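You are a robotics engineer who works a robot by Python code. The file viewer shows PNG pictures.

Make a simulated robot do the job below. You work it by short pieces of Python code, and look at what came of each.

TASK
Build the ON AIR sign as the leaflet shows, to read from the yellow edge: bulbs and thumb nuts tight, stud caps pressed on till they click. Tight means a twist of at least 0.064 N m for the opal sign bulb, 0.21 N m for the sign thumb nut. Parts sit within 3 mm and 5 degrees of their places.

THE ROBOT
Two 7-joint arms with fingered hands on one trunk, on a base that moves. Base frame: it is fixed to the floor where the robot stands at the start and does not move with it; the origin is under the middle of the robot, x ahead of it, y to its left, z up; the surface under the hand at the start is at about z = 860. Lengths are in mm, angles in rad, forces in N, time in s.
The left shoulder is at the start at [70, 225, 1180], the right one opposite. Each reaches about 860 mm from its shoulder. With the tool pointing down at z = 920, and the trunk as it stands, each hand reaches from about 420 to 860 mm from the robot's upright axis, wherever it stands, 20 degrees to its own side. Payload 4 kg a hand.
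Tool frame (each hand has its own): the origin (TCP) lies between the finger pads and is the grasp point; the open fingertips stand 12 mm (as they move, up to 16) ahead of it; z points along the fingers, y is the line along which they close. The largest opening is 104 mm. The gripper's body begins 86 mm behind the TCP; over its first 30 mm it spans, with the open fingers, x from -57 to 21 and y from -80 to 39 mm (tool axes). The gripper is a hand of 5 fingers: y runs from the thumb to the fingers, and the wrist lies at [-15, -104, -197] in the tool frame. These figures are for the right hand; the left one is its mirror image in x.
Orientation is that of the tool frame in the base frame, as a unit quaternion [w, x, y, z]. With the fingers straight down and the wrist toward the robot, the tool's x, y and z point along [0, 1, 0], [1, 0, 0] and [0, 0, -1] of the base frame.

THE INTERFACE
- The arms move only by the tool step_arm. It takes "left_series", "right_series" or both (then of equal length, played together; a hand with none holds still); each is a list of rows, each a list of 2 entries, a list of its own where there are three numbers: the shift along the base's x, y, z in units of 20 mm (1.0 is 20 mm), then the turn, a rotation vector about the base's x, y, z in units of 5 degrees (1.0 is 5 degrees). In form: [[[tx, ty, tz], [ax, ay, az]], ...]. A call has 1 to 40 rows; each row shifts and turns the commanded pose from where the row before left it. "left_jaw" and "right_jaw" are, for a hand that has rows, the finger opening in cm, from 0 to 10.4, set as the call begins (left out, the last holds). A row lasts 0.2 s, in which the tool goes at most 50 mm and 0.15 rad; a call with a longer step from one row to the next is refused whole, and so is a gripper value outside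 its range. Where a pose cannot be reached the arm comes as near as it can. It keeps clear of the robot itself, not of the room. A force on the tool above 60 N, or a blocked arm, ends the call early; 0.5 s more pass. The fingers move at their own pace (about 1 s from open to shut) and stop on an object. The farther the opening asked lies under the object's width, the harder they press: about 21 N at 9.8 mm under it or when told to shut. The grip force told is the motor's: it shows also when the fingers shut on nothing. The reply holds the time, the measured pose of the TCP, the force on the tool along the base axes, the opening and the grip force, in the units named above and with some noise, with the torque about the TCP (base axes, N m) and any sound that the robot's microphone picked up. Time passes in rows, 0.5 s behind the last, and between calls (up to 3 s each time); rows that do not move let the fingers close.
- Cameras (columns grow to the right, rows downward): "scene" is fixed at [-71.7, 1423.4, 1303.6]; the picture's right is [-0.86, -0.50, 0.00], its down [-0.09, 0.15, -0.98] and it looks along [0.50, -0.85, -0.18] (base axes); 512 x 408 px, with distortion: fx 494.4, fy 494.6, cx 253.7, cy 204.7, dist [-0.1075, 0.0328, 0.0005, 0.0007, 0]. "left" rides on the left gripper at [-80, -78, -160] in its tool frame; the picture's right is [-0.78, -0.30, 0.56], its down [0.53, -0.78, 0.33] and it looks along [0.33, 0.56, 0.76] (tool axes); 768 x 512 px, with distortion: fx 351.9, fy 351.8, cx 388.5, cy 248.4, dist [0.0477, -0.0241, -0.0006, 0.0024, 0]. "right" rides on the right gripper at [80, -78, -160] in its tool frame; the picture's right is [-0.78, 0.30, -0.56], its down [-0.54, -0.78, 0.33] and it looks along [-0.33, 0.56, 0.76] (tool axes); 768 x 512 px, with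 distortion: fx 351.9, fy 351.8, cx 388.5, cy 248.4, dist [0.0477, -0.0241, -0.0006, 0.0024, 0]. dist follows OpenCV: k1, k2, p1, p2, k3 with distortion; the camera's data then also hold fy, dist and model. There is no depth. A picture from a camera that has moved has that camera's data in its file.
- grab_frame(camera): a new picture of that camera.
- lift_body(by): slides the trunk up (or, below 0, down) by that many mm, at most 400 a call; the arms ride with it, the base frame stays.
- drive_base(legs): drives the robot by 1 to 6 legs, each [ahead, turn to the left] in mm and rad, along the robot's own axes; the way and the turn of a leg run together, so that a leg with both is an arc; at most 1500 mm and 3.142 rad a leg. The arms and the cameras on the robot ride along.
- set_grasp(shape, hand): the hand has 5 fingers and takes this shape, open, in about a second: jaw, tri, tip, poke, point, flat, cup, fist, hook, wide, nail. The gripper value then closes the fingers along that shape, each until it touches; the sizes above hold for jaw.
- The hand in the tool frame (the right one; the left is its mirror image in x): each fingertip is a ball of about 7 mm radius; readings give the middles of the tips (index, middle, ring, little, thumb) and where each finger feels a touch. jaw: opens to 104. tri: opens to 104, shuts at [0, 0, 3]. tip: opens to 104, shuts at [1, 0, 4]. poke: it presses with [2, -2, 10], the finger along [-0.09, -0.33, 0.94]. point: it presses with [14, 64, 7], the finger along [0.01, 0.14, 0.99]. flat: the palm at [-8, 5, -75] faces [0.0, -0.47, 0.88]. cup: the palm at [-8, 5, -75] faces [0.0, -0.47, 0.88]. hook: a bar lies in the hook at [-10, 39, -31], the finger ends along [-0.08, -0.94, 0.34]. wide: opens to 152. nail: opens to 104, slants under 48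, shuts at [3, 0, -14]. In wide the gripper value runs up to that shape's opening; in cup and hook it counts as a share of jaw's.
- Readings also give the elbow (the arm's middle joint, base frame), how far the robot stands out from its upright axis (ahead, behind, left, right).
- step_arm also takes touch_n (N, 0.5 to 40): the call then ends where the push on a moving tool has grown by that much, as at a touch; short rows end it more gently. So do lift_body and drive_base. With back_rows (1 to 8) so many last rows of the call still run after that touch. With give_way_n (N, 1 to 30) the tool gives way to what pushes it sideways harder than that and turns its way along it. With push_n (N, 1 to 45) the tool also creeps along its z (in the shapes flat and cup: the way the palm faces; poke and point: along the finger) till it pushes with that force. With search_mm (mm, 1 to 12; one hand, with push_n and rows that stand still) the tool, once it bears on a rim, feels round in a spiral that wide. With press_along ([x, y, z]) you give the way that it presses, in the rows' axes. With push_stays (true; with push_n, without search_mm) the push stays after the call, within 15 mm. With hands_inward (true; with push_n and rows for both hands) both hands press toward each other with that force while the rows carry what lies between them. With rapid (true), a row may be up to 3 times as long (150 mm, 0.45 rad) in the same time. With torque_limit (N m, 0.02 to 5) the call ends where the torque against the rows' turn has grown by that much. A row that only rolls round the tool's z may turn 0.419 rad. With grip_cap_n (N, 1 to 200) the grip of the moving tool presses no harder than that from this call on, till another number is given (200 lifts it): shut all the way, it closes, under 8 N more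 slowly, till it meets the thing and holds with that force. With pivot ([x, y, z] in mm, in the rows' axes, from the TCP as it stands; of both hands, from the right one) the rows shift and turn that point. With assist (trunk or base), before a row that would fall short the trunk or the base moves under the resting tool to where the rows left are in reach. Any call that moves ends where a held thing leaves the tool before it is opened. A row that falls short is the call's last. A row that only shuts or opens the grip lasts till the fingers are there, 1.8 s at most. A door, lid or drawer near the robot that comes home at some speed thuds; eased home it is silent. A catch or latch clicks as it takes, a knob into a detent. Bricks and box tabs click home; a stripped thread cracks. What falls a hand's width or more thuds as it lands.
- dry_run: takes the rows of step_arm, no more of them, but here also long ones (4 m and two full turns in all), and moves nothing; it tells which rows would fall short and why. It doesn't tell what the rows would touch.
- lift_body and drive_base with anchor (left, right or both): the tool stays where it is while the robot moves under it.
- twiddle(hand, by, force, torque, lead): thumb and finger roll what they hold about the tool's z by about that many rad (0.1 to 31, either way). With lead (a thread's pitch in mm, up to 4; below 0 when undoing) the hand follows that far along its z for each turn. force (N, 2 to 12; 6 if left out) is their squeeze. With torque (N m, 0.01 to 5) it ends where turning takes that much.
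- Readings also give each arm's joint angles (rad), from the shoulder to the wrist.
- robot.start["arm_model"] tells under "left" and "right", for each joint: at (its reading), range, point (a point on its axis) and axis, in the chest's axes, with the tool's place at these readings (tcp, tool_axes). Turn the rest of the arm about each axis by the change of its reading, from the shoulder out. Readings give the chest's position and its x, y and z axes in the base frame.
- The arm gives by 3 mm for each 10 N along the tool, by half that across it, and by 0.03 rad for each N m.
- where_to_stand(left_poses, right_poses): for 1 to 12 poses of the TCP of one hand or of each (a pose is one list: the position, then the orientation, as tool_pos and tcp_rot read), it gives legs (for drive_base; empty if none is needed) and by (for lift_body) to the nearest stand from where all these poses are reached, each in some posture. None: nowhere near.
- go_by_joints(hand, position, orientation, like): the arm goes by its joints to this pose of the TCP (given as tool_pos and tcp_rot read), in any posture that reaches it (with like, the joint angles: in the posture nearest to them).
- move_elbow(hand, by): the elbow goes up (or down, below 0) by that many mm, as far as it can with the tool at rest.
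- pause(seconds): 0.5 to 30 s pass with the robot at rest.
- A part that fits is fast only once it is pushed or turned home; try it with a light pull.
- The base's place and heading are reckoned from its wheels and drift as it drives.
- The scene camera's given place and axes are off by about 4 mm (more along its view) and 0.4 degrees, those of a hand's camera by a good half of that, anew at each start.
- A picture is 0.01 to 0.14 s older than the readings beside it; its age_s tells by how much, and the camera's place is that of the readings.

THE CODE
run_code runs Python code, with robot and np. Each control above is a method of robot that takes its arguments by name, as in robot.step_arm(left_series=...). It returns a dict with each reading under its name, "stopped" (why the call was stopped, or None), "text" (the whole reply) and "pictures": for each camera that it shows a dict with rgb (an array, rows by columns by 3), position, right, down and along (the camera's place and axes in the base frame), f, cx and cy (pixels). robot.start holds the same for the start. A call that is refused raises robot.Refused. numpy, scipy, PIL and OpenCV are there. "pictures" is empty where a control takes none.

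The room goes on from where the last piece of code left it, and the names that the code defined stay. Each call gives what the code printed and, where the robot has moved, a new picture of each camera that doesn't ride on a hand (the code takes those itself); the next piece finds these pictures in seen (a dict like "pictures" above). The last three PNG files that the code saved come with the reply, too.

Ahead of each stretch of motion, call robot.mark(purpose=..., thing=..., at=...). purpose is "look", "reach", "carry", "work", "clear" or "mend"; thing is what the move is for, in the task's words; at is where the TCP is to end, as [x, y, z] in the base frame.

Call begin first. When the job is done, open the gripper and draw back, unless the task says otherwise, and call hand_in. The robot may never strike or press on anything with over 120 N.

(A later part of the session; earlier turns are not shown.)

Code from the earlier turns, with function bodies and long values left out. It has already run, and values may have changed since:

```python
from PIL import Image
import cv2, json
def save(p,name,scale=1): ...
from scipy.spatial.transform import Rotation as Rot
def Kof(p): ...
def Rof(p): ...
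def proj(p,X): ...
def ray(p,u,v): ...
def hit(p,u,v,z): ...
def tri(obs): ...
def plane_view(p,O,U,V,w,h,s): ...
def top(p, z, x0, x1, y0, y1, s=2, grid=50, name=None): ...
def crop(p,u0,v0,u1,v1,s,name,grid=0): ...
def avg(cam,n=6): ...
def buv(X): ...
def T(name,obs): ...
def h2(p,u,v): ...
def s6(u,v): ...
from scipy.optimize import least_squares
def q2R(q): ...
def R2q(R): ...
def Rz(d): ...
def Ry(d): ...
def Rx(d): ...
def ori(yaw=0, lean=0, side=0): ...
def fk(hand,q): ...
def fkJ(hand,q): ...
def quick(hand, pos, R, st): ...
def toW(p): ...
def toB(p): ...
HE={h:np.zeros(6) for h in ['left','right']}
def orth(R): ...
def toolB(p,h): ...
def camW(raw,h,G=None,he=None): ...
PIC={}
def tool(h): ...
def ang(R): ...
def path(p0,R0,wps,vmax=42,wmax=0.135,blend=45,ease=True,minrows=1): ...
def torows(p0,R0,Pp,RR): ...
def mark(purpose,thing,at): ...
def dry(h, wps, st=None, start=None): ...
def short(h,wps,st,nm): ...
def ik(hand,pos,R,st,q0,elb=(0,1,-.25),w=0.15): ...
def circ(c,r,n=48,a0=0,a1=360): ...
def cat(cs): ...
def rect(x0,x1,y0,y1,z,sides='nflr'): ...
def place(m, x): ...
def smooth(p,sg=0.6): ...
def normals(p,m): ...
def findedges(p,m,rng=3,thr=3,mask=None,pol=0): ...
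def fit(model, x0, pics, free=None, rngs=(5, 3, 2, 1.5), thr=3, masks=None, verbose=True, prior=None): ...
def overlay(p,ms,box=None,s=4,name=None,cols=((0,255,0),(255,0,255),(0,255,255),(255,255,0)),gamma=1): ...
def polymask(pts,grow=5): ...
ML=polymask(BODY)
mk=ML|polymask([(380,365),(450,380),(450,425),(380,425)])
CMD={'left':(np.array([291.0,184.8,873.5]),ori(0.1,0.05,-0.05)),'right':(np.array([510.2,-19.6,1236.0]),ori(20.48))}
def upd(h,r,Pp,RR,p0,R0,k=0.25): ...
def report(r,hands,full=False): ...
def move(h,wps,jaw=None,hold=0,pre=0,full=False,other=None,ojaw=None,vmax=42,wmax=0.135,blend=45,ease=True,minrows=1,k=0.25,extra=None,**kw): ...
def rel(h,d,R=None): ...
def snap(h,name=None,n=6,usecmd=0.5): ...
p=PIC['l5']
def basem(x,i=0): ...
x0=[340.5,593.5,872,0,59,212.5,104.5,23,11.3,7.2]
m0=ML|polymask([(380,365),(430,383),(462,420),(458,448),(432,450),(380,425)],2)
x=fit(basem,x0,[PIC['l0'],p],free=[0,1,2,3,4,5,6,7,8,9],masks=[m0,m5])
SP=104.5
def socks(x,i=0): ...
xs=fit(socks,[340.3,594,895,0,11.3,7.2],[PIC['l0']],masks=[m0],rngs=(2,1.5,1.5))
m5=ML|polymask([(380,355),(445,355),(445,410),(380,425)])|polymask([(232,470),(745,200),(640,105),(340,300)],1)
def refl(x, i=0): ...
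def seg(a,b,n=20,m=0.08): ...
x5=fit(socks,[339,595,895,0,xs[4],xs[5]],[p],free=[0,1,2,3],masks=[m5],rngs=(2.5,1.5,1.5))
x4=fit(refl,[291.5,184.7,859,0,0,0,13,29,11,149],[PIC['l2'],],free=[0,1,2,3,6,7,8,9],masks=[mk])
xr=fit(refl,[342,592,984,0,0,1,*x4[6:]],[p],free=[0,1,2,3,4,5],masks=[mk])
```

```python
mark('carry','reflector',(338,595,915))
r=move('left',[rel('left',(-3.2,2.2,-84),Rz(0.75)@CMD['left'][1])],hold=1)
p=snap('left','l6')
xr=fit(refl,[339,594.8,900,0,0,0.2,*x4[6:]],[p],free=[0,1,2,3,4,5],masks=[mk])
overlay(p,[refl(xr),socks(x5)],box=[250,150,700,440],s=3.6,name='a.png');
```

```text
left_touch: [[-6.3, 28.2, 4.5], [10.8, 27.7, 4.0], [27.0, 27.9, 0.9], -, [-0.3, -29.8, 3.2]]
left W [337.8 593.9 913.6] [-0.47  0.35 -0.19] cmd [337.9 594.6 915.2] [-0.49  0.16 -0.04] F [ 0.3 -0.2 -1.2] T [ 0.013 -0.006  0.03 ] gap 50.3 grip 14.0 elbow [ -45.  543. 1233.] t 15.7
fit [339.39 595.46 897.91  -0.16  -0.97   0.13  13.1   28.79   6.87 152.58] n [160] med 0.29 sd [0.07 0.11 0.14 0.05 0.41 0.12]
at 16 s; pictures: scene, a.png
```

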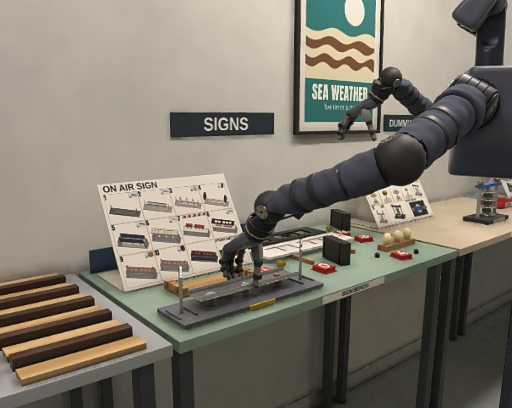

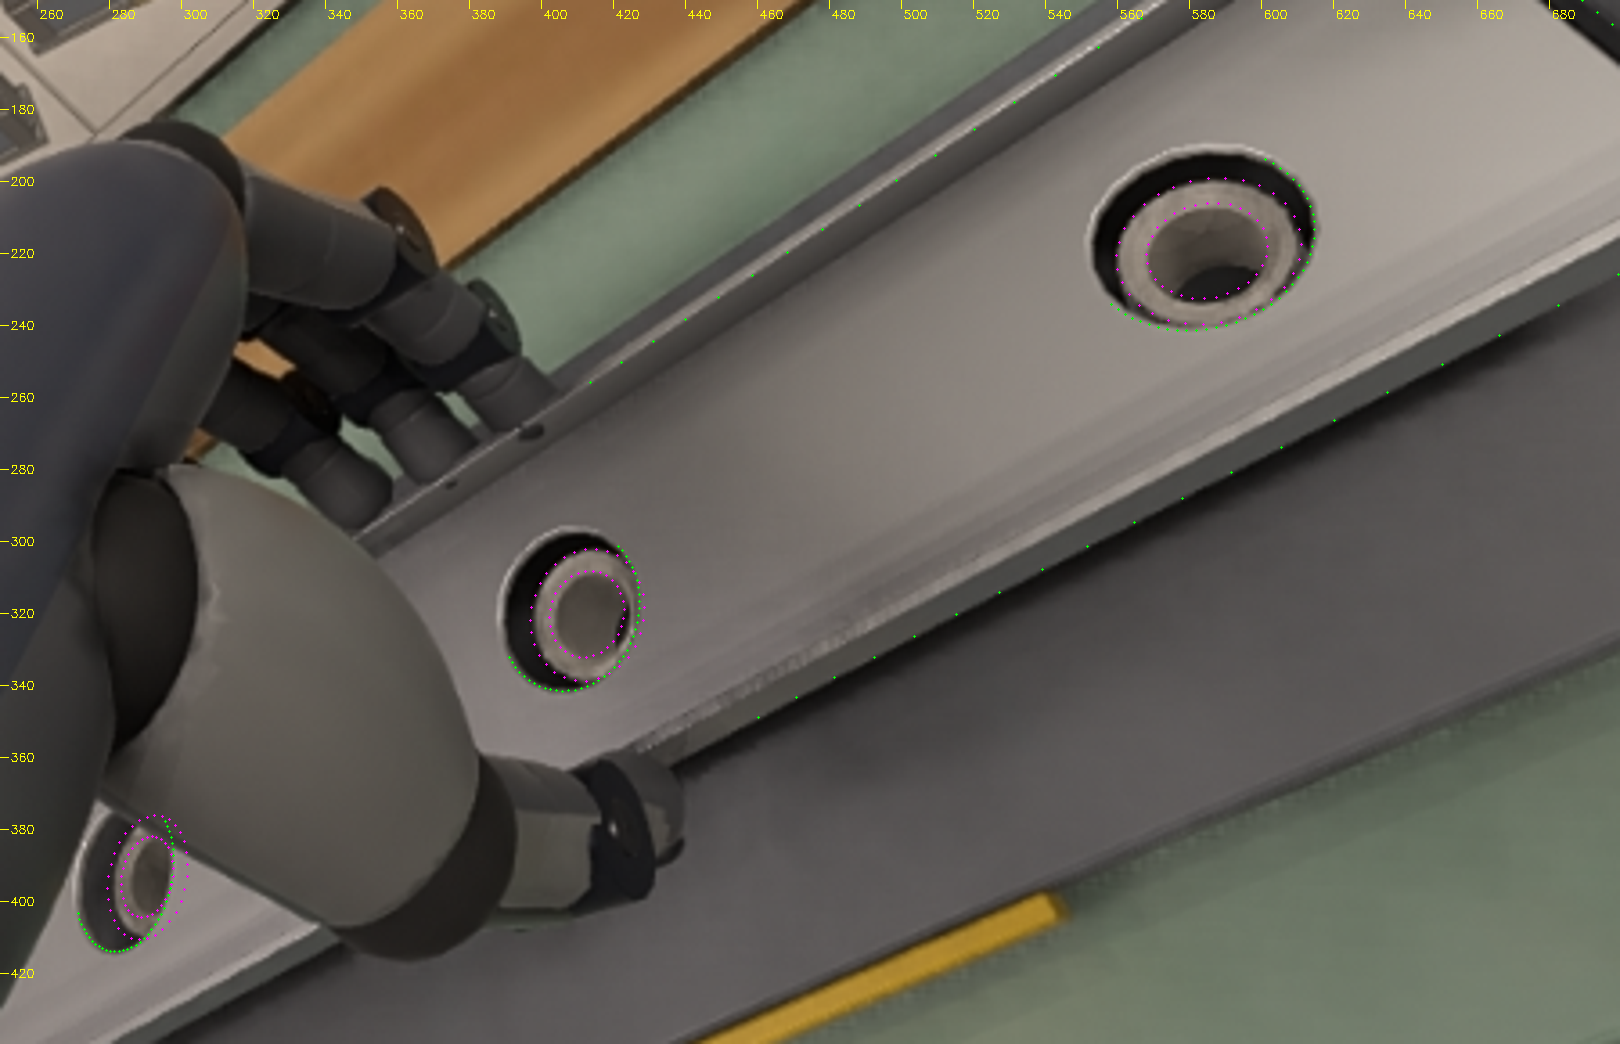

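```python
x6=fit(socks,x5,[p],free=[0,1,2,3],masks=[mk],rngs=(2,1.5))
mark('carry','reflector',(337.4,594,885))
r=move('left',[rel('left',(-0.6,-0.6,-3)),rel('left',(-0.6,-0.6,-36))],vmax=5,blend=0,ease=False,touch_n=3)
p=snap('left','l7'); save(p,'a.png',2)
```

```text
fit [339.25 594.94 891.03  -0.08  10.74   7.02] n [152] med 0.33 sd [0.1  0.05 0.19 0.06]
   left_touch: [[-6.8, 28.0, 3.0], [10.8, 27.7, 4.6], [26.6, 27.7, 1.5], -, [0.5, -29.8, 3.0]]
   stopped in row 8 (left hand): the force on the tool changed by as much as was asked; the commanded pose now lies on the row's line, as far along as the tool got
left W [337.7 594.3 888.2] [-0.6   0.29  0.02] cmd [337.3 594.1 887.4] [-0.52  0.19 -0.02] F [ 0.7  0.1 -0.4] T [ 0.044 -0.005  0.02 ] gap 50.4 grip 13.8 elbow [ -42.  538. 1213.] t 17.8
at 18 s; pictures: scene, a.png
```

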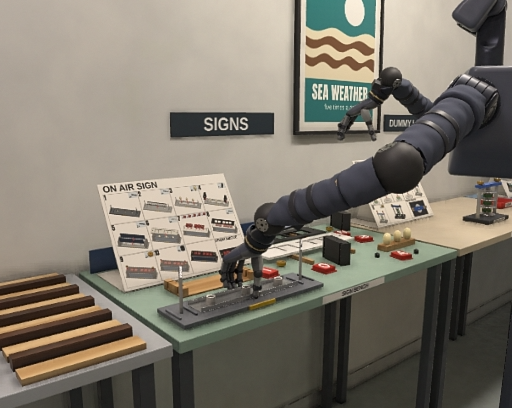

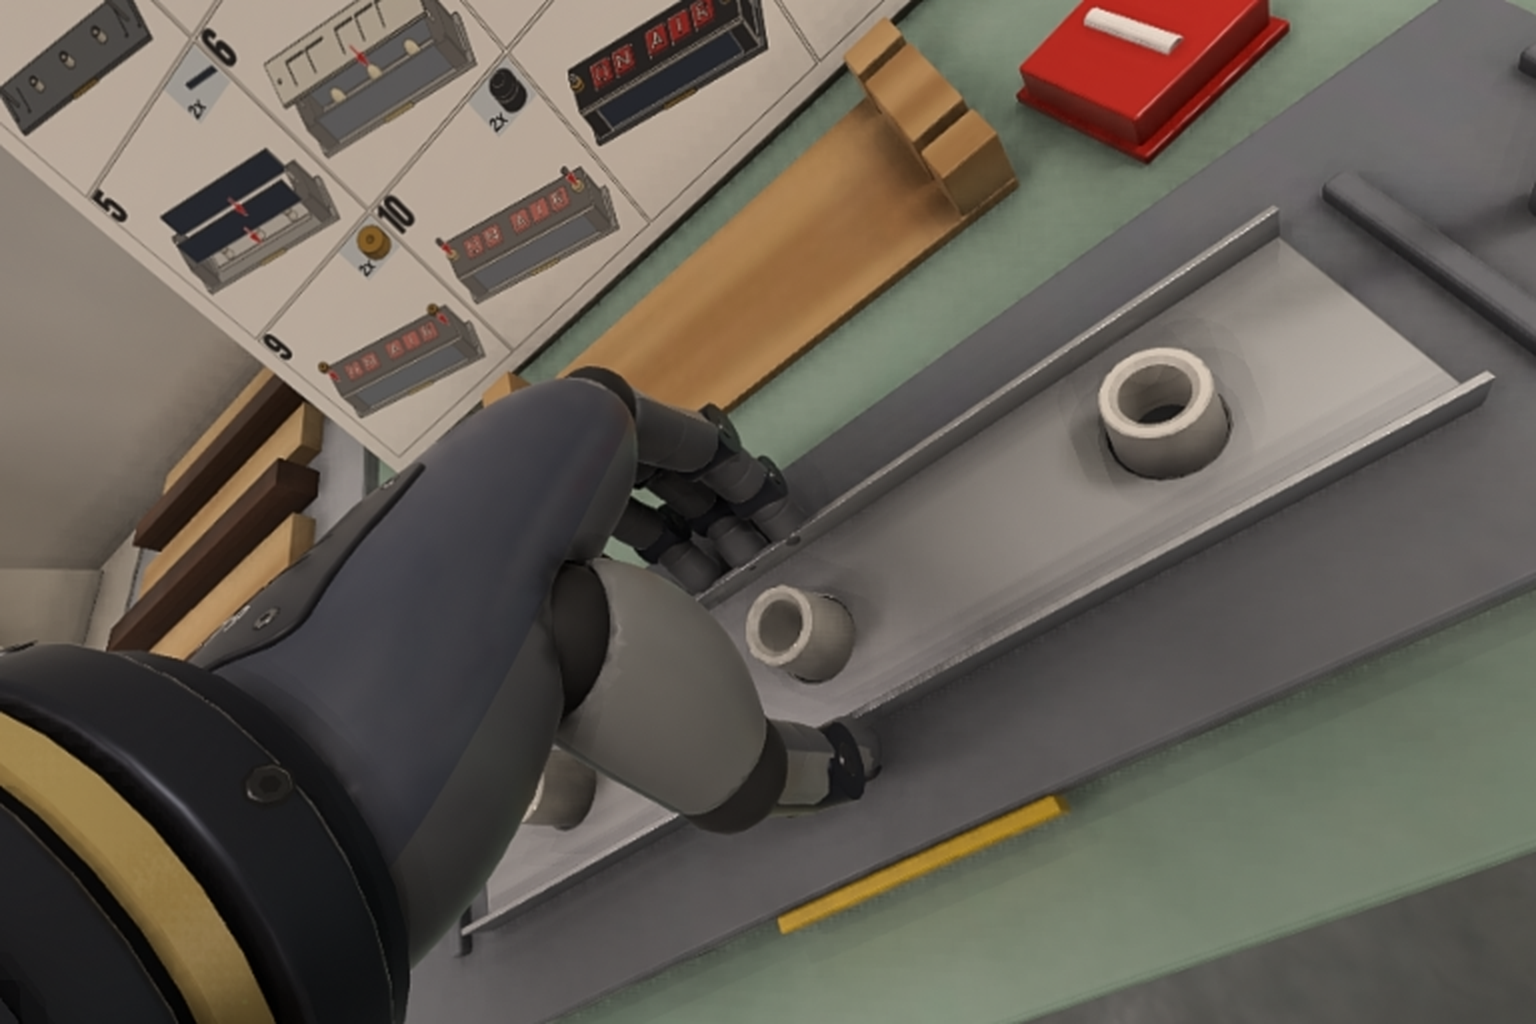

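```python
x7=fit(socks,x6,[p],free=[0,1,2,3],masks=[mk],rngs=(3,2,1.5))
wp=[rel('left',(0,0,60)),((365,590,1090),ori(-75))]
dry('left',wp)
mark('clear','reflector',(365,590,1090))
r=move('left',wp,jaw=76,pre=2,blend=30,hold=1)
p=snap('left','l8'); save(p,'a.png',2); print(r['left_joint angles'])
```

```text
fit [338.52 595.2  892.19  -0.06  10.74   7.02] n [126] med 0.4 sd [0.14 0.05 0.17 0.08]
left every row is in reach
left W [ 367.   590.7 1090. ] [-74.95  -0.3    0.05] cmd [ 365.4  590.1 1089.9] [-74.99  -0.07   0.01] F [-0.2 -0.6  0. ] T [0.005 0.044 0.03 ] gap 76.7 grip 0.1 elbow [  87.  538. 1260.] t 22.0
[1.107, 0.902, -0.81, 0.934, 1.756, -1.792, -1.658]
at 22 s; pictures: scene, a.png
```

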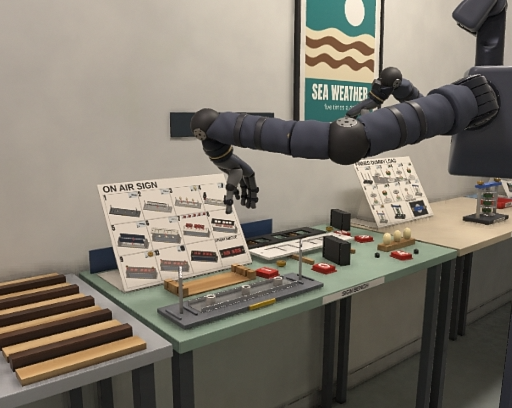

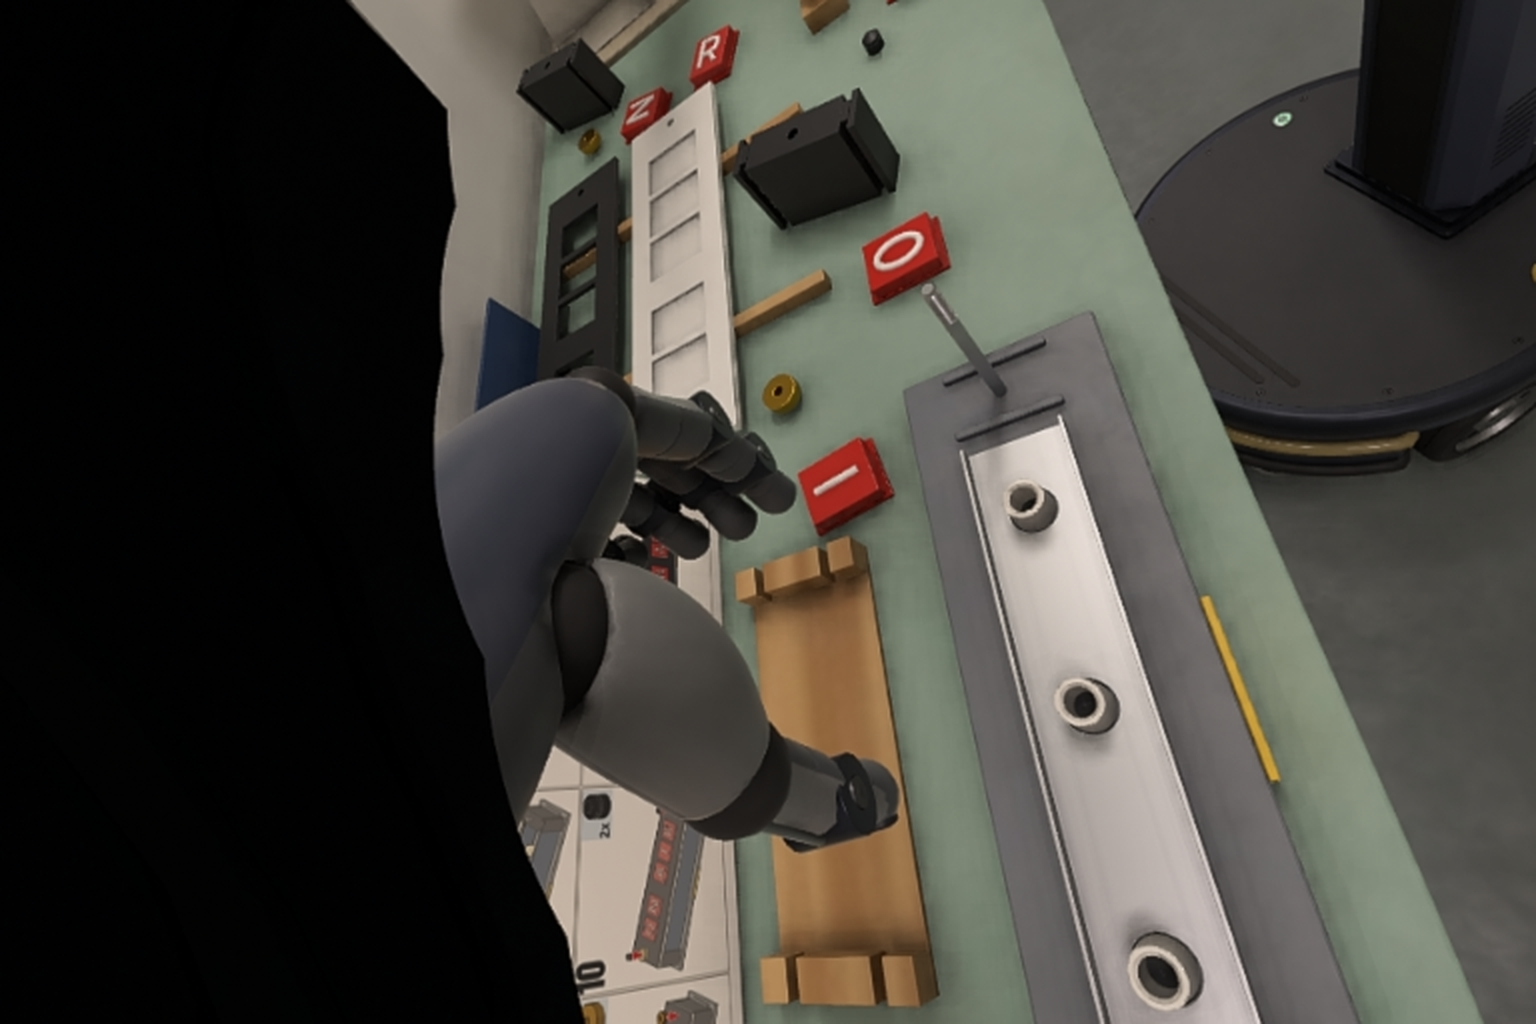

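```python
a=top(PIC['l1'],883,510,780,-70,380,3.4,grid=25); b=top(PIC['r0'],883,510,780,-70,380,3.4,grid=25)
Image.fromarray(a).save('a.png');Image.fromarray(b).save('b.png')
top(PIC['l8'],876,230,800,-250,520,2.1,grid=50,name='c.png');
```

```text
at 22 s; pictures: a.png, b.png, c.png
```

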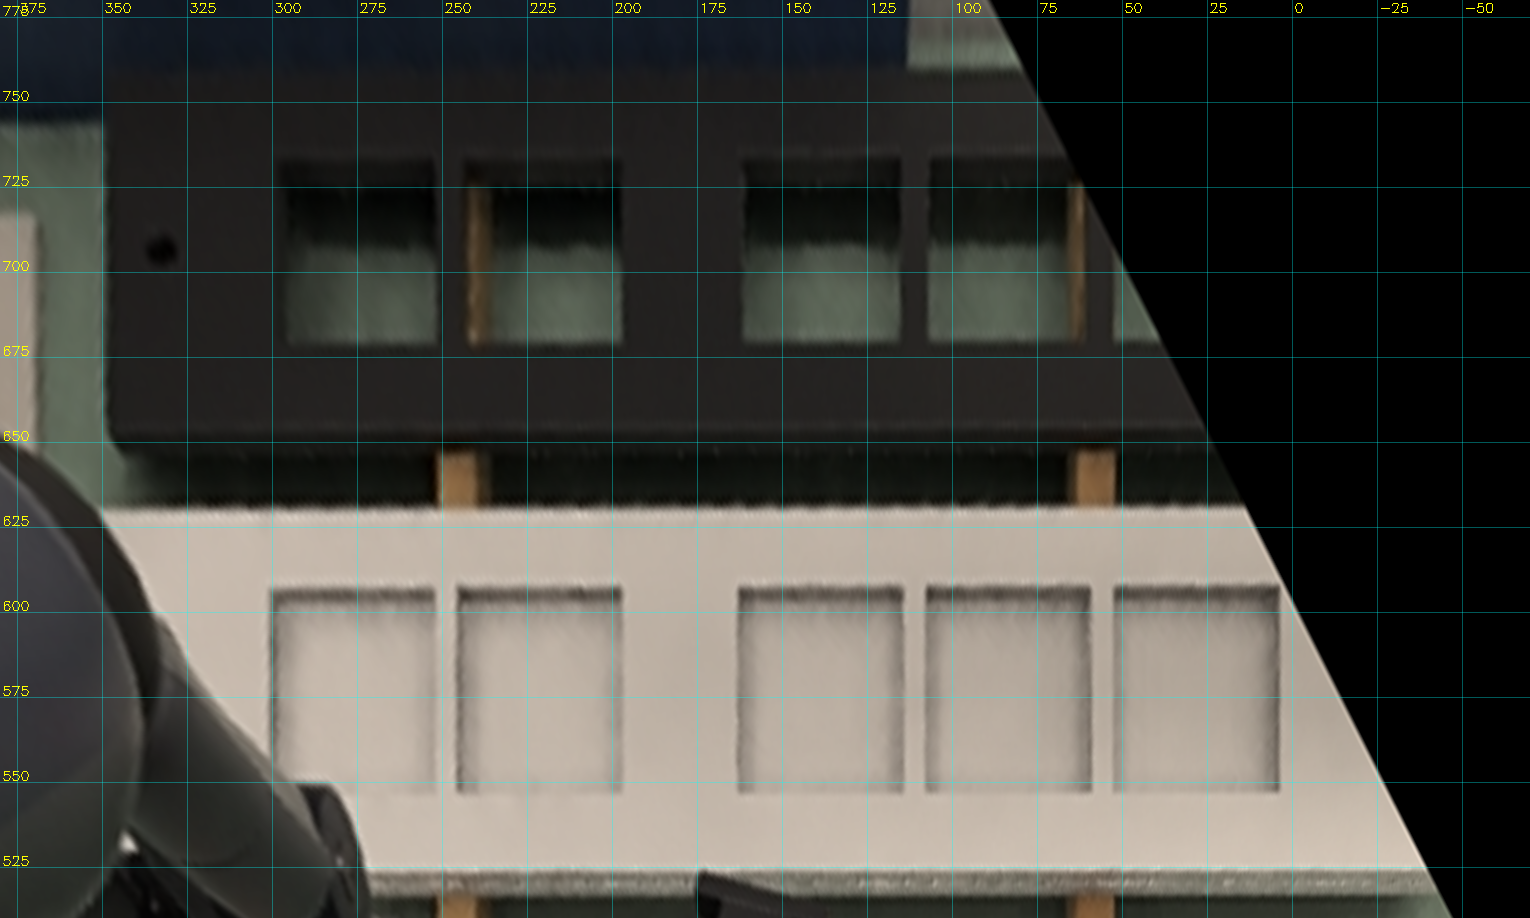

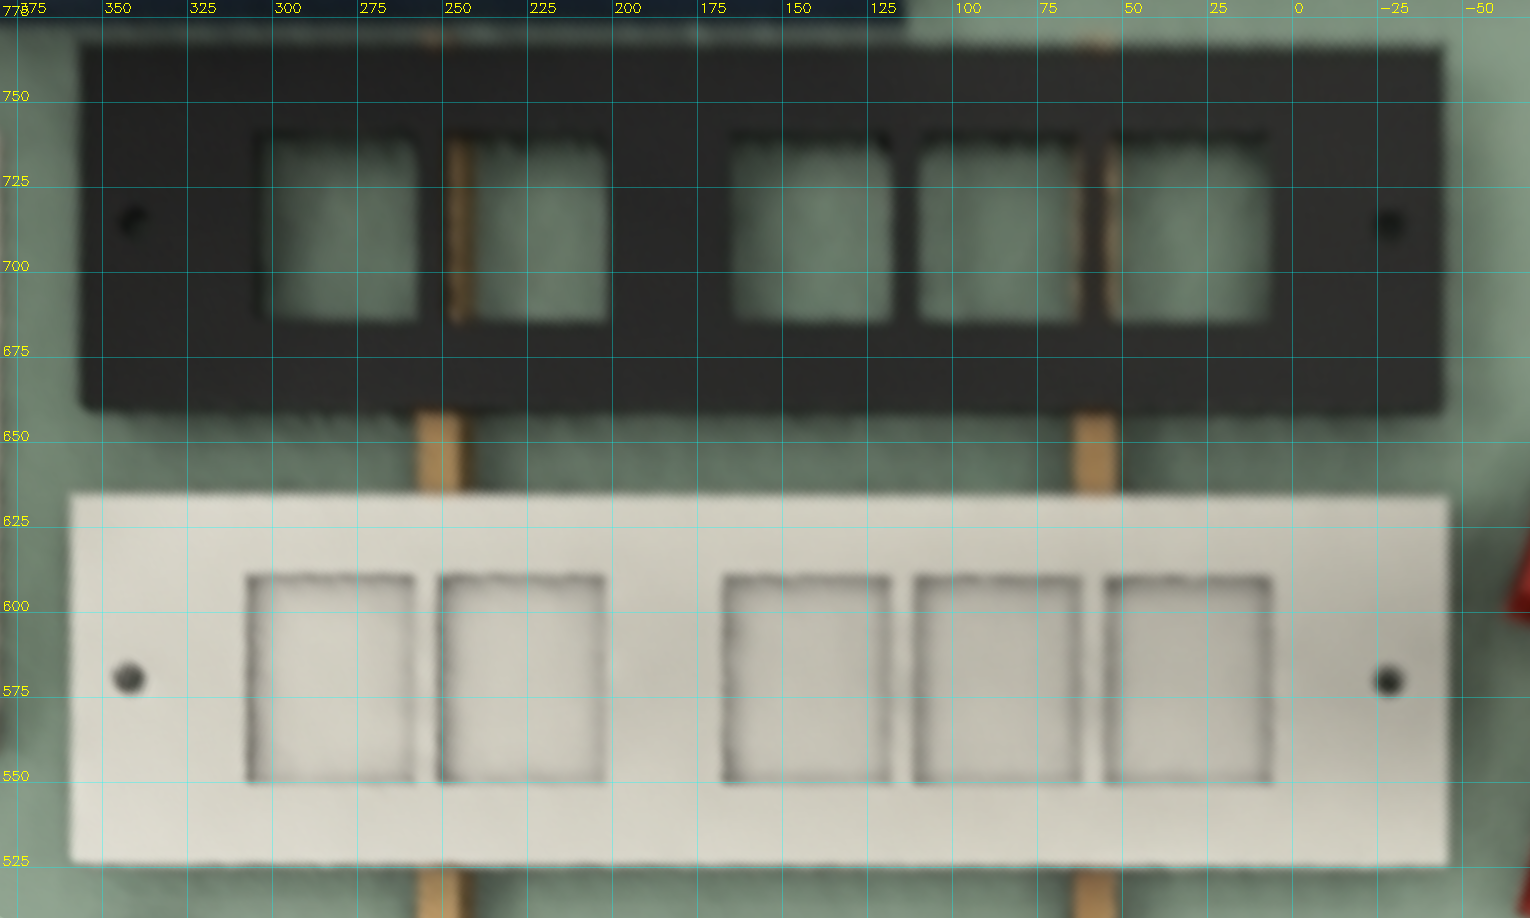

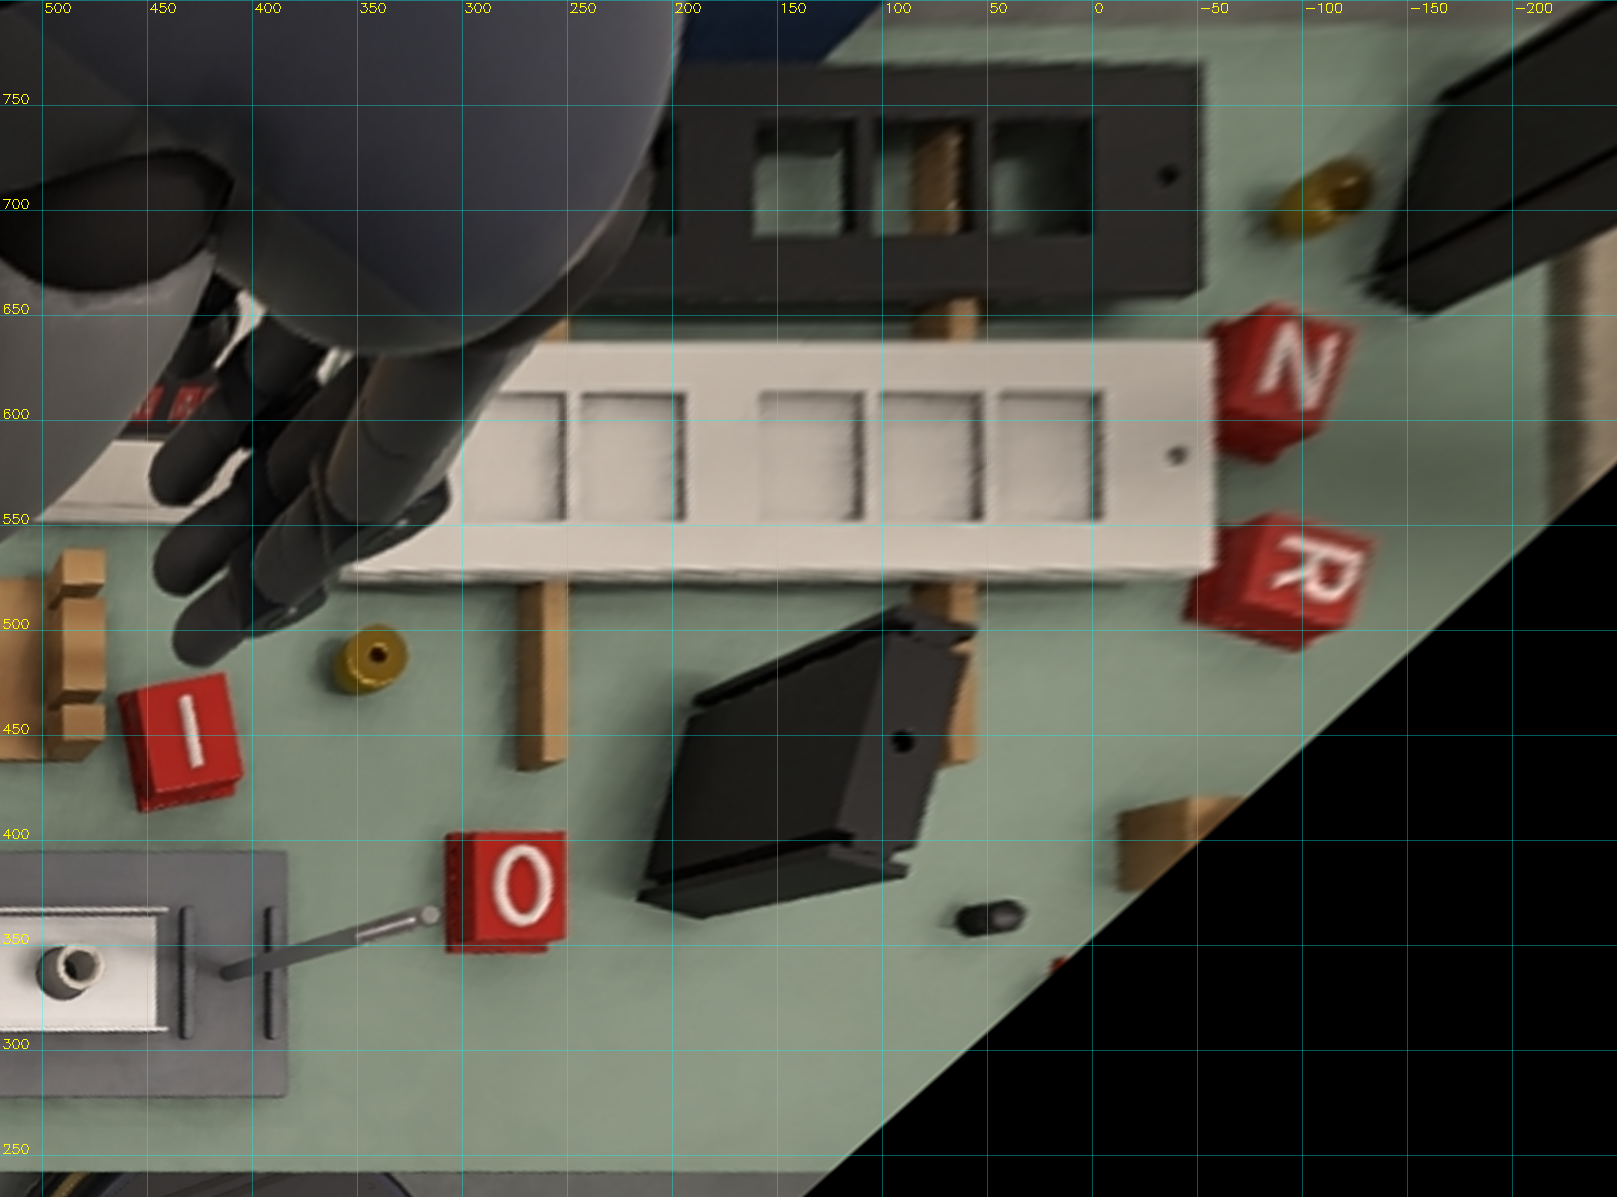

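```python
def gradmaps(p):
    if 'gm' not in p:
        im=smooth(p,0.8); gy,gx=np.gradient(im,axis=(0,1)); p['gm']=(gx,gy)
    return p['gm']
def score(p,m,mask=None,cap=14):
    gx,gy=gradmaps(p); uv,n=normals(p,m); ok=np.isfinite(uv).all(1)
    uv=np.nan_to_num(uv,nan=-9); i=np.round(uv[:,1]).astype(int); j=np.round(uv[:,0]).astype(int)
    ok&=(i>1)&(i<gx.shape[0]-2)&(j>1)&(j<gx.shape[1]-2)
    if mask is not None: ok[ok]&=~mask[i[ok],j[ok]]
    if ok.sum()<4: return 0,0
    g=np.linalg.norm(gx[i[ok],j[ok]]*n[ok,:1]+gy[i[ok],j[ok]]*n[ok,1:],axis=1)
    return np.sqrt(np.minimum(g,cap*4)).mean(),ok.mean()
def coarse(p,model,x,rng=7,step=0.7,mask=None,yaws=(0,)):
    best=(-1,None,0)
    for dy in yaws:
        xx=np.array(x,float)
        if dy: xx[3]+=dy
        m=model(xx)
        for a in np.arange(-rng,rng+.01,step):
            for b in np.arange(-rng,rng+.01,step):
                s,f=score(p,(m[0]+[a,b,0],m[1]),mask)
                if s>best[0]: best=(s,xx+np.r_[a,b,np.zeros(len(xx)-2)],f)
    return best
def feat(p,shape,X,mask=None,rng=7,yaw=0):
    model=lambda x,i=0: place(shape,x)
    if score(p,model([*X,yaw]),mask)[1]<0.6: return None
    s,x,f=coarse(p,model,[*X,yaw],rng,0.9,mask)
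    x=fit(model,x,[p],free=[0,1],rngs=(1.5,1.2),masks=[mask],verbose=False,thr=2)
    return proj(p,x[:3])[0],x,s
SOCK=cat([circ((0,0,0),7.0,24),circ((0,0,0),10.8,24)])
POCK=rect(-30.6,30.6,-24.7,24.7,0)
PKU=np.array([125.5,69.7,-14,-69.7,-125.5])
FE={}
for k in (-1,0,1): FE['sock%d'%k]=(SOCK,(339.5,595+k*104.5,893),0)
for i,u in enumerate(PKU): FE['pock%d'%i]=(POCK,(580,155.5+u,881),0)
FE['wh+']=(circ((0,0,0),4.6,20),(580,340,881),0);FE['wh-']=(circ((0,0,0),4.6,20),(580,-29,881),0)
FE['bh+']=(circ((0,0,0),4.6,20),(712,340,879),0);FE['bh-']=(circ((0,0,0),4.6,20),(712,-29,879),0)
FE['blkh']=(circ((0,0,0),4.7,20),(422,170,930),0)
FE['nut']=(circ((0,0,0),4,20),(489,341,874),0)
FE['studR']=(circ((0,0,0),4,20),(339.5,410.5,984),0)
FE['O']=(rect(-25.3,25.3,-21.3,21.3,0),(378,270,874),0)
FE['I']=(rect(-25.3,25.3,-21.3,21.3,0),(452,428,874),12)
FING=polymask([(310,190),(360,193),(400,235),(398,255),(345,285),(300,285)],3)|polymask([(380,355),(440,370),(462,420),(458,448),(432,450),(380,425)],2)
MLF=ML|FING; MRF=MLF[:,::-1].copy(); MRF=np.roll(MRF,10,1)
vis={'l0':list(FE),'r0':list(FE),'l1':['pock1','pock2','pock3','pock4','bh+','blkh','O'],'l2':['pock0','pock1','wh+','bh+','blkh'],'l4':['pock0','wh+','blkh','nut'],
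     'l5':['nut'],'l7':['sock-1','sock0','I'],'l8':['sock-1','sock0','sock1','pock1','pock2','pock3','pock4','wh-','bh-','blkh','nut','studR','O','I']}
OBS={};tiles=[]
for pn,fs in vis.items():
    p=PIC[pn]
    for f in fs:
        sh,X,yw=FE[f]; o=feat(p,sh,X,MLF if pn[0]=='l' else MRF,yaw=yw)
        if o is None: continue
        OBS[pn,f]=o[0]; m=place(sh,o[1]); uv=proj(p,m[0]); c=o[0]; r=int(np.nanmax(np.abs(uv-c))+5)
        t=overlay(p,[m],box=[int(c[0])-r,int(c[1])-r,int(c[0])+r,int(c[1])+r],s=max(2,int(170/2/r)+1),gamma=.7)
        t=cv2.resize(t,(170,170),interpolation=cv2.INTER_AREA); cv2.putText(t,pn+' '+f,(3,165),0,.5,(255,0,255),1); tiles.append(t)
def mosaic(tiles,n,name):
    while len(tiles)%n: tiles=tiles+[0*tiles[0]]
    Image.fromarray(np.vstack([np.hstack(tiles[i:i+n]) for i in range(0,len(tiles),n)])).save(name)
mosaic(tiles,9,'a.png')
```

```text
code26:54: RuntimeWarning: All-NaN slice encountered
  OBS[pn,f]=o[0]; m=place(sh,o[1]); uv=proj(p,m[0]); c=o[0]; r=int(np.nanmax(np.abs(uv-c))+5)
Traceback (most recent call last):
  File "code26", line 54, in <module>
    OBS[pn,f]=o[0]; m=place(sh,o[1]); uv=proj(p,m[0]); c=o[0]; r=int(np.nanmax(np.abs(uv-c))+5)
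                                                                 ~~~^^^^^^^^^^^^^^^^^^^^^^^^^^^
ValueError: cannot convert float NaN to integer
at 22 s; pictures: none, as the robot has not moved
```

```python
def feat(p,shape,X,mask=None,rng=7,yaw=0):
    model=lambda x,i=0: place(shape,x)
    if score(p,model([*X,yaw]),mask)[1]<0.6: return None
    s,x0,f=coarse(p,model,[*X,yaw],rng,0.9,mask)
    try: x=fit(model,x0,[p],free=[0,1],rngs=(1.5,1.2),masks=[mask],verbose=False,thr=1.5,prior=lambda x:(x[:2]-x0[:2])*0.2)
    except Exception as e: return None
    return proj(p,x[:3])[0],x,s
def pick(vis,OBS,name='a.png',rng=7):
    tiles=[]
    for pn,fs in vis.items():
        p=PIC[pn]
        for f in fs:
            sh,X,yw=FE[f]; o=feat(p,sh,X,MLF if pn[0]=='l' else MRF,yaw=yw,rng=rng)
            if o is None or not np.isfinite(o[0]).all(): continue
            OBS[pn,f]=o[0]; m=place(sh,o[1]); uv=proj(p,m[0]); c=o[0]; r=int(np.nanmax(np.abs(uv-c))+5)
            t=overlay(p,[m],box=[int(c[0])-r,int(c[1])-r,int(c[0])+r,int(c[1])+r],s=max(2,int(170/2/r)+1),gamma=.7)
            t=cv2.resize(t,(170,170),interpolation=cv2.INTER_AREA); cv2.putText(t,pn+' '+f,(3,165),0,.5,(255,0,255),1); tiles.append(t)
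    mosaic(tiles,9,name)
def mosaic(tiles,n,name):
    while len(tiles)%n: tiles=tiles+[0*tiles[0]]
    Image.fromarray(np.vstack([np.hstack(tiles[i:i+n]) for i in range(0,len(tiles),n)])).save(name)
OBS={}; pick(vis,OBS)
```

```text
at 22 s; pictures: a.png
```

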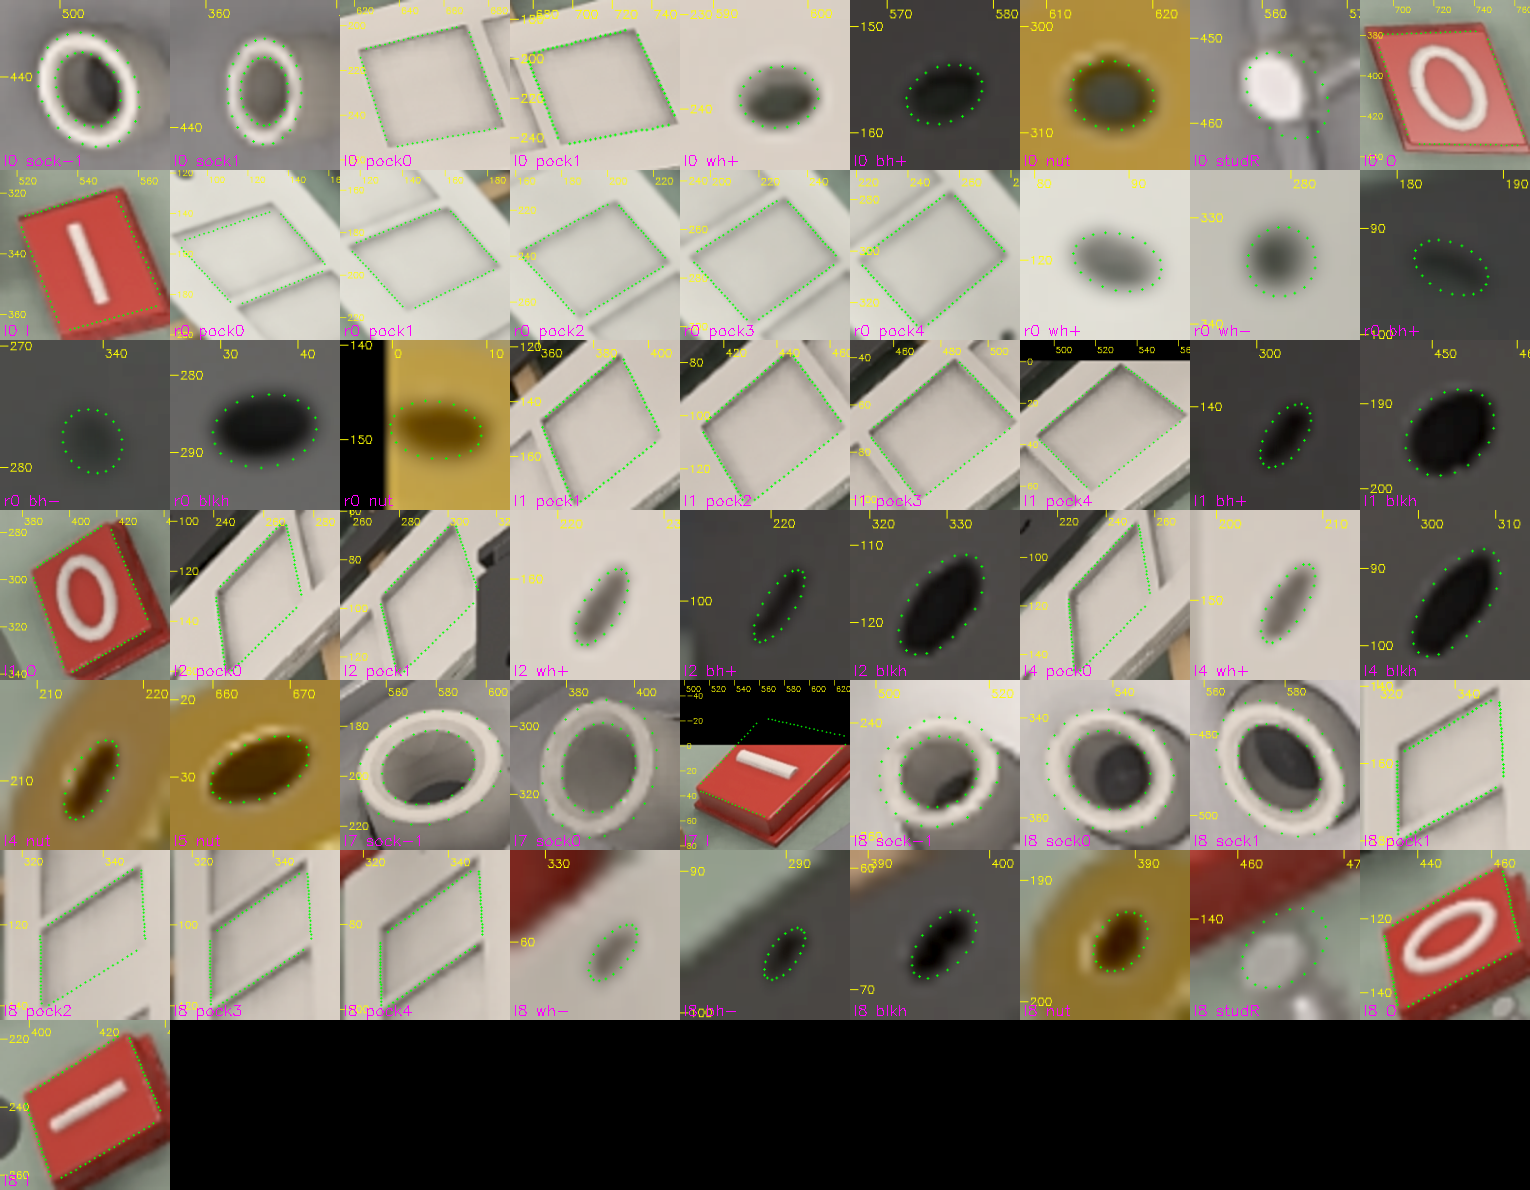

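```python
FE['studR']=(circ((0,0,0),2.8,20),(339.5,410.5,984),0)
FE['O']=(rect(-27,27,-21.7,21.7,0),(378,270,874),0);FE['I']=(rect(-27,27,-21.7,21.7,0),(452,428,874),12)
pick({'l0':['studR','O','I'],'l8':['studR','O','I'],'l1':['O']},OBS,'c.png')
for k in [('r0','pock0'),('l7','I'),('l2','pock1')]: OBS.pop(k,None)
def perturbed(p,he,d):
    q=camW(p['raw'],p['h'],p['G'],he); dR=Rot.from_rotvec(d[3:]).as_matrix()
    q['position']=q['tp']+dR@(q['position']-q['tp'])+d[:3]
    for k in ('right','down','along'): q[k]=dR@q[k]
    q['tp']=q['tp']+d[:3]; q['tR']=dR@q['tR']
    return q
def bundle(OBS,extra=None,sp=.6,sr=.0026,spx=.35):
    pn=sorted({k[0] for k in OBS}); fn=[f for f in sorted({k[1] for k in OBS}) if sum(k[1]==f for k in OBS)>1]
    x0=np.r_[HE['left']*[1,1,1,100,100,100],HE['right']*[1,1,1,100,100,100],np.zeros(6*len(pn)),np.concatenate([FE[f][1] for f in fn])]
    sc=np.array([1,1,1,.01,.01,.01])
    def un(x):
        he={'left':x[:6]*sc,'right':x[6:12]*sc}; d={n:x[12+6*i:18+6*i]*sc for i,n in enumerate(pn)}
        X=dict(zip(fn,x[12+6*len(pn):].reshape(-1,3))); return he,d,X
    def res(x):
        he,d,X=un(x);o=[]
        for n in pn:
            q=perturbed(PIC[n],he[PIC[n]['h']],d[n]); fs=[f for f in fn if (n,f) in OBS]
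            if fs:o.append(((proj(q,[X[f] for f in fs])-np.array([OBS[n,f] for f in fs]))/spx).ravel())
        for n in pn:o.append(d[n]/[sp,sp,sp,sr,sr,sr])
        for h in he:o.append(he[h]/[2.2,2.2,2.2,.004,.004,.004])
        if extra:o.append(extra(he,d,X))
        return np.concatenate(o)
    s=least_squares(res,x0,loss='soft_l1',f_scale=2); he,d,X=un(s.x)
    sd=np.sqrt(np.diag(np.linalg.inv(s.jac.T@s.jac)))
    for i,h in enumerate(he): print(h,np.round(he[h][:3],2),np.round(np.degrees(he[h][3:]),2),'sd',np.round(sd[6*i:6*i+3],2),np.round(np.degrees(sd[6*i+3:6*i+6]*.01),2))
    for n in pn:
        q=perturbed(PIC[n],he[PIC[n]['h']],d[n])
        print(n,np.round(d[n][:3],1),np.round(np.degrees(d[n][3:]),2),{f:float(np.round(np.linalg.norm(proj(q,X[f])[0]-OBS[n,f]),1)) for f in fn if (n,f) in OBS})
    print({f:np.round(X[f],1).tolist() for f in fn})
    return he,d,X
def ex(he,d,X):
    o=[(X['sock0']*2-X['sock1']-X['sock-1'])/.2,[(X['sock1'][2]-X['sock-1'][2])/.2,(X['studR'][0]-X['sock-1'][0])/.4]]
    zs=[X[f][2] for f in X if f.startswith(('pock','wh'))]; o.append((np.array(zs)-np.mean(zs))/.3)
    return np.concatenate(o)
he,dd,XX=bundle(OBS,ex)
def ball(p,c,r,n=40):
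    d=c-p['position'];d/=np.linalg.norm(d);a=np.cross(d,[0,0,1.]);a/=np.linalg.norm(a);b=np.cross(d,a);t=np.linspace(0,2*np.pi,n,endpoint=False)[:,None]
    return c+r*(np.cos(t)*a+np.sin(t)*b),-np.sin(t)*a+np.cos(t)*b
q0=perturbed(PIC['l8'],np.zeros(6),np.zeros(6)); q=perturbed(PIC['l8'],he['left'],np.zeros(6))
tips=[q['tp']+q['tR']@np.array(t) for t in PIC['l8']['tips']]
overlay(q,[cat([ball(q,t,7) for t in tips])],box=[320,215,470,440],s=5,name='a.png',gamma=.7)
overlay(q0,[cat([ball(q0,t,7) for t in tips])],box=[320,215,470,440],s=5,name='b.png',gamma=.7);
```

```text
left [-0.62  0.05 -1.75] [-0.17 -0.    0.15] sd [1.28 1.05 1.51] [0.11 0.11 0.1 ]
right [-0.13  0.14  2.12] [-0.23  0.04 -0.11] sd [1.59 1.5  1.81] [0.18 0.17 0.16]
l0 [-0.2  0.   0.4] [-0.1   0.02  0.07] {'I': 0.2, 'O': 2.4, 'bh+': 0.2, 'nut': 0.3, 'pock0': 0.0, 'pock1': 0.4, 'sock-1': 0.1, 'sock1': 0.2, 'studR': 0.1, 'wh+': 0.4}
l1 [ 0.1  0.2 -0.5] [0.12 0.   0.06] {'O': 0.6, 'bh+': 0.1, 'blkh': 0.4, 'pock1': 0.1, 'pock2': 0.1, 'pock3': 0.2, 'pock4': 0.0}
l2 [ 0.2 -0.1  0.2] [-0.04  0.02 -0.03] {'bh+': 0.1, 'blkh': 0.1, 'pock0': 0.1, 'wh+': 0.1}
l4 [-0.2 -0.1  0.1] [0.   0.05 0.01] {'blkh': 0.1, 'nut': 0.3, 'pock0': 0.1, 'wh+': 0.1}
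l5 [-0.1 -0.  -0.1] [ 0.01  0.02 -0.04] {'nut': 0.0}
l7 [ 0.2 -0.   0.1] [ 0.    0.   -0.01] {'sock-1': 0.0, 'sock0': 0.1}
l8 [-0.1  0.1 -0.1] [-0.06 -0.06 -0.08] {'I': 0.2, 'O': 1.0, 'bh-': 0.3, 'blkh': 0.5, 'nut': 0.2, 'pock1': 1.9, 'pock2': 0.7, 'pock3': 1.3, 'pock4': 1.4, 'sock-1': 0.0, 'sock0': 0.1, 'sock1': 0.1, 'studR': 0.0, 'wh-': 0.5}
r0 [ 0.1 -0.  -0.1] [-0.09  0.05 -0.02] {'bh+': 0.3, 'bh-': 0.2, 'blkh': 0.1, 'nut': 0.2, 'pock1': 0.2, 'pock2': 0.1, 'pock3': 0.2, 'pock4': 0.4, 'wh+': 0.3, 'wh-': 0.2}
{'I': [454.7, 429.2, 872.5], 'O': [379.1, 270.0, 870.6], 'bh+': [716.7, 339.1, 876.0], 'bh-': [714.9, -32.1, 878.3], 'blkh': [422.6, 167.6, 927.5], 'nut': [490.5, 338.6, 872.5], 'pock0': [580.4, 280.1, 878.7], 'pock1': [580.5, 224.1, 878.6], 'pock2': [580.0, 139.9, 878.9], 'pock3': [580.6, 84.2, 878.4], 'pock4': [580.5, 28.0, 878.4], 'sock-1': [337.3, 491.0, 893.6], 'sock0': [337.6, 595.6, 893.6], 'sock1': [337.9, 700.3, 893.6], 'studR': [337.2, 411.2, 984.4], 'wh+': [581.0, 339.2, 878.7], 'wh-': [580.0, -32.7, 878.8]}
at 22 s; pictures: c.png, a.png, b.png
```

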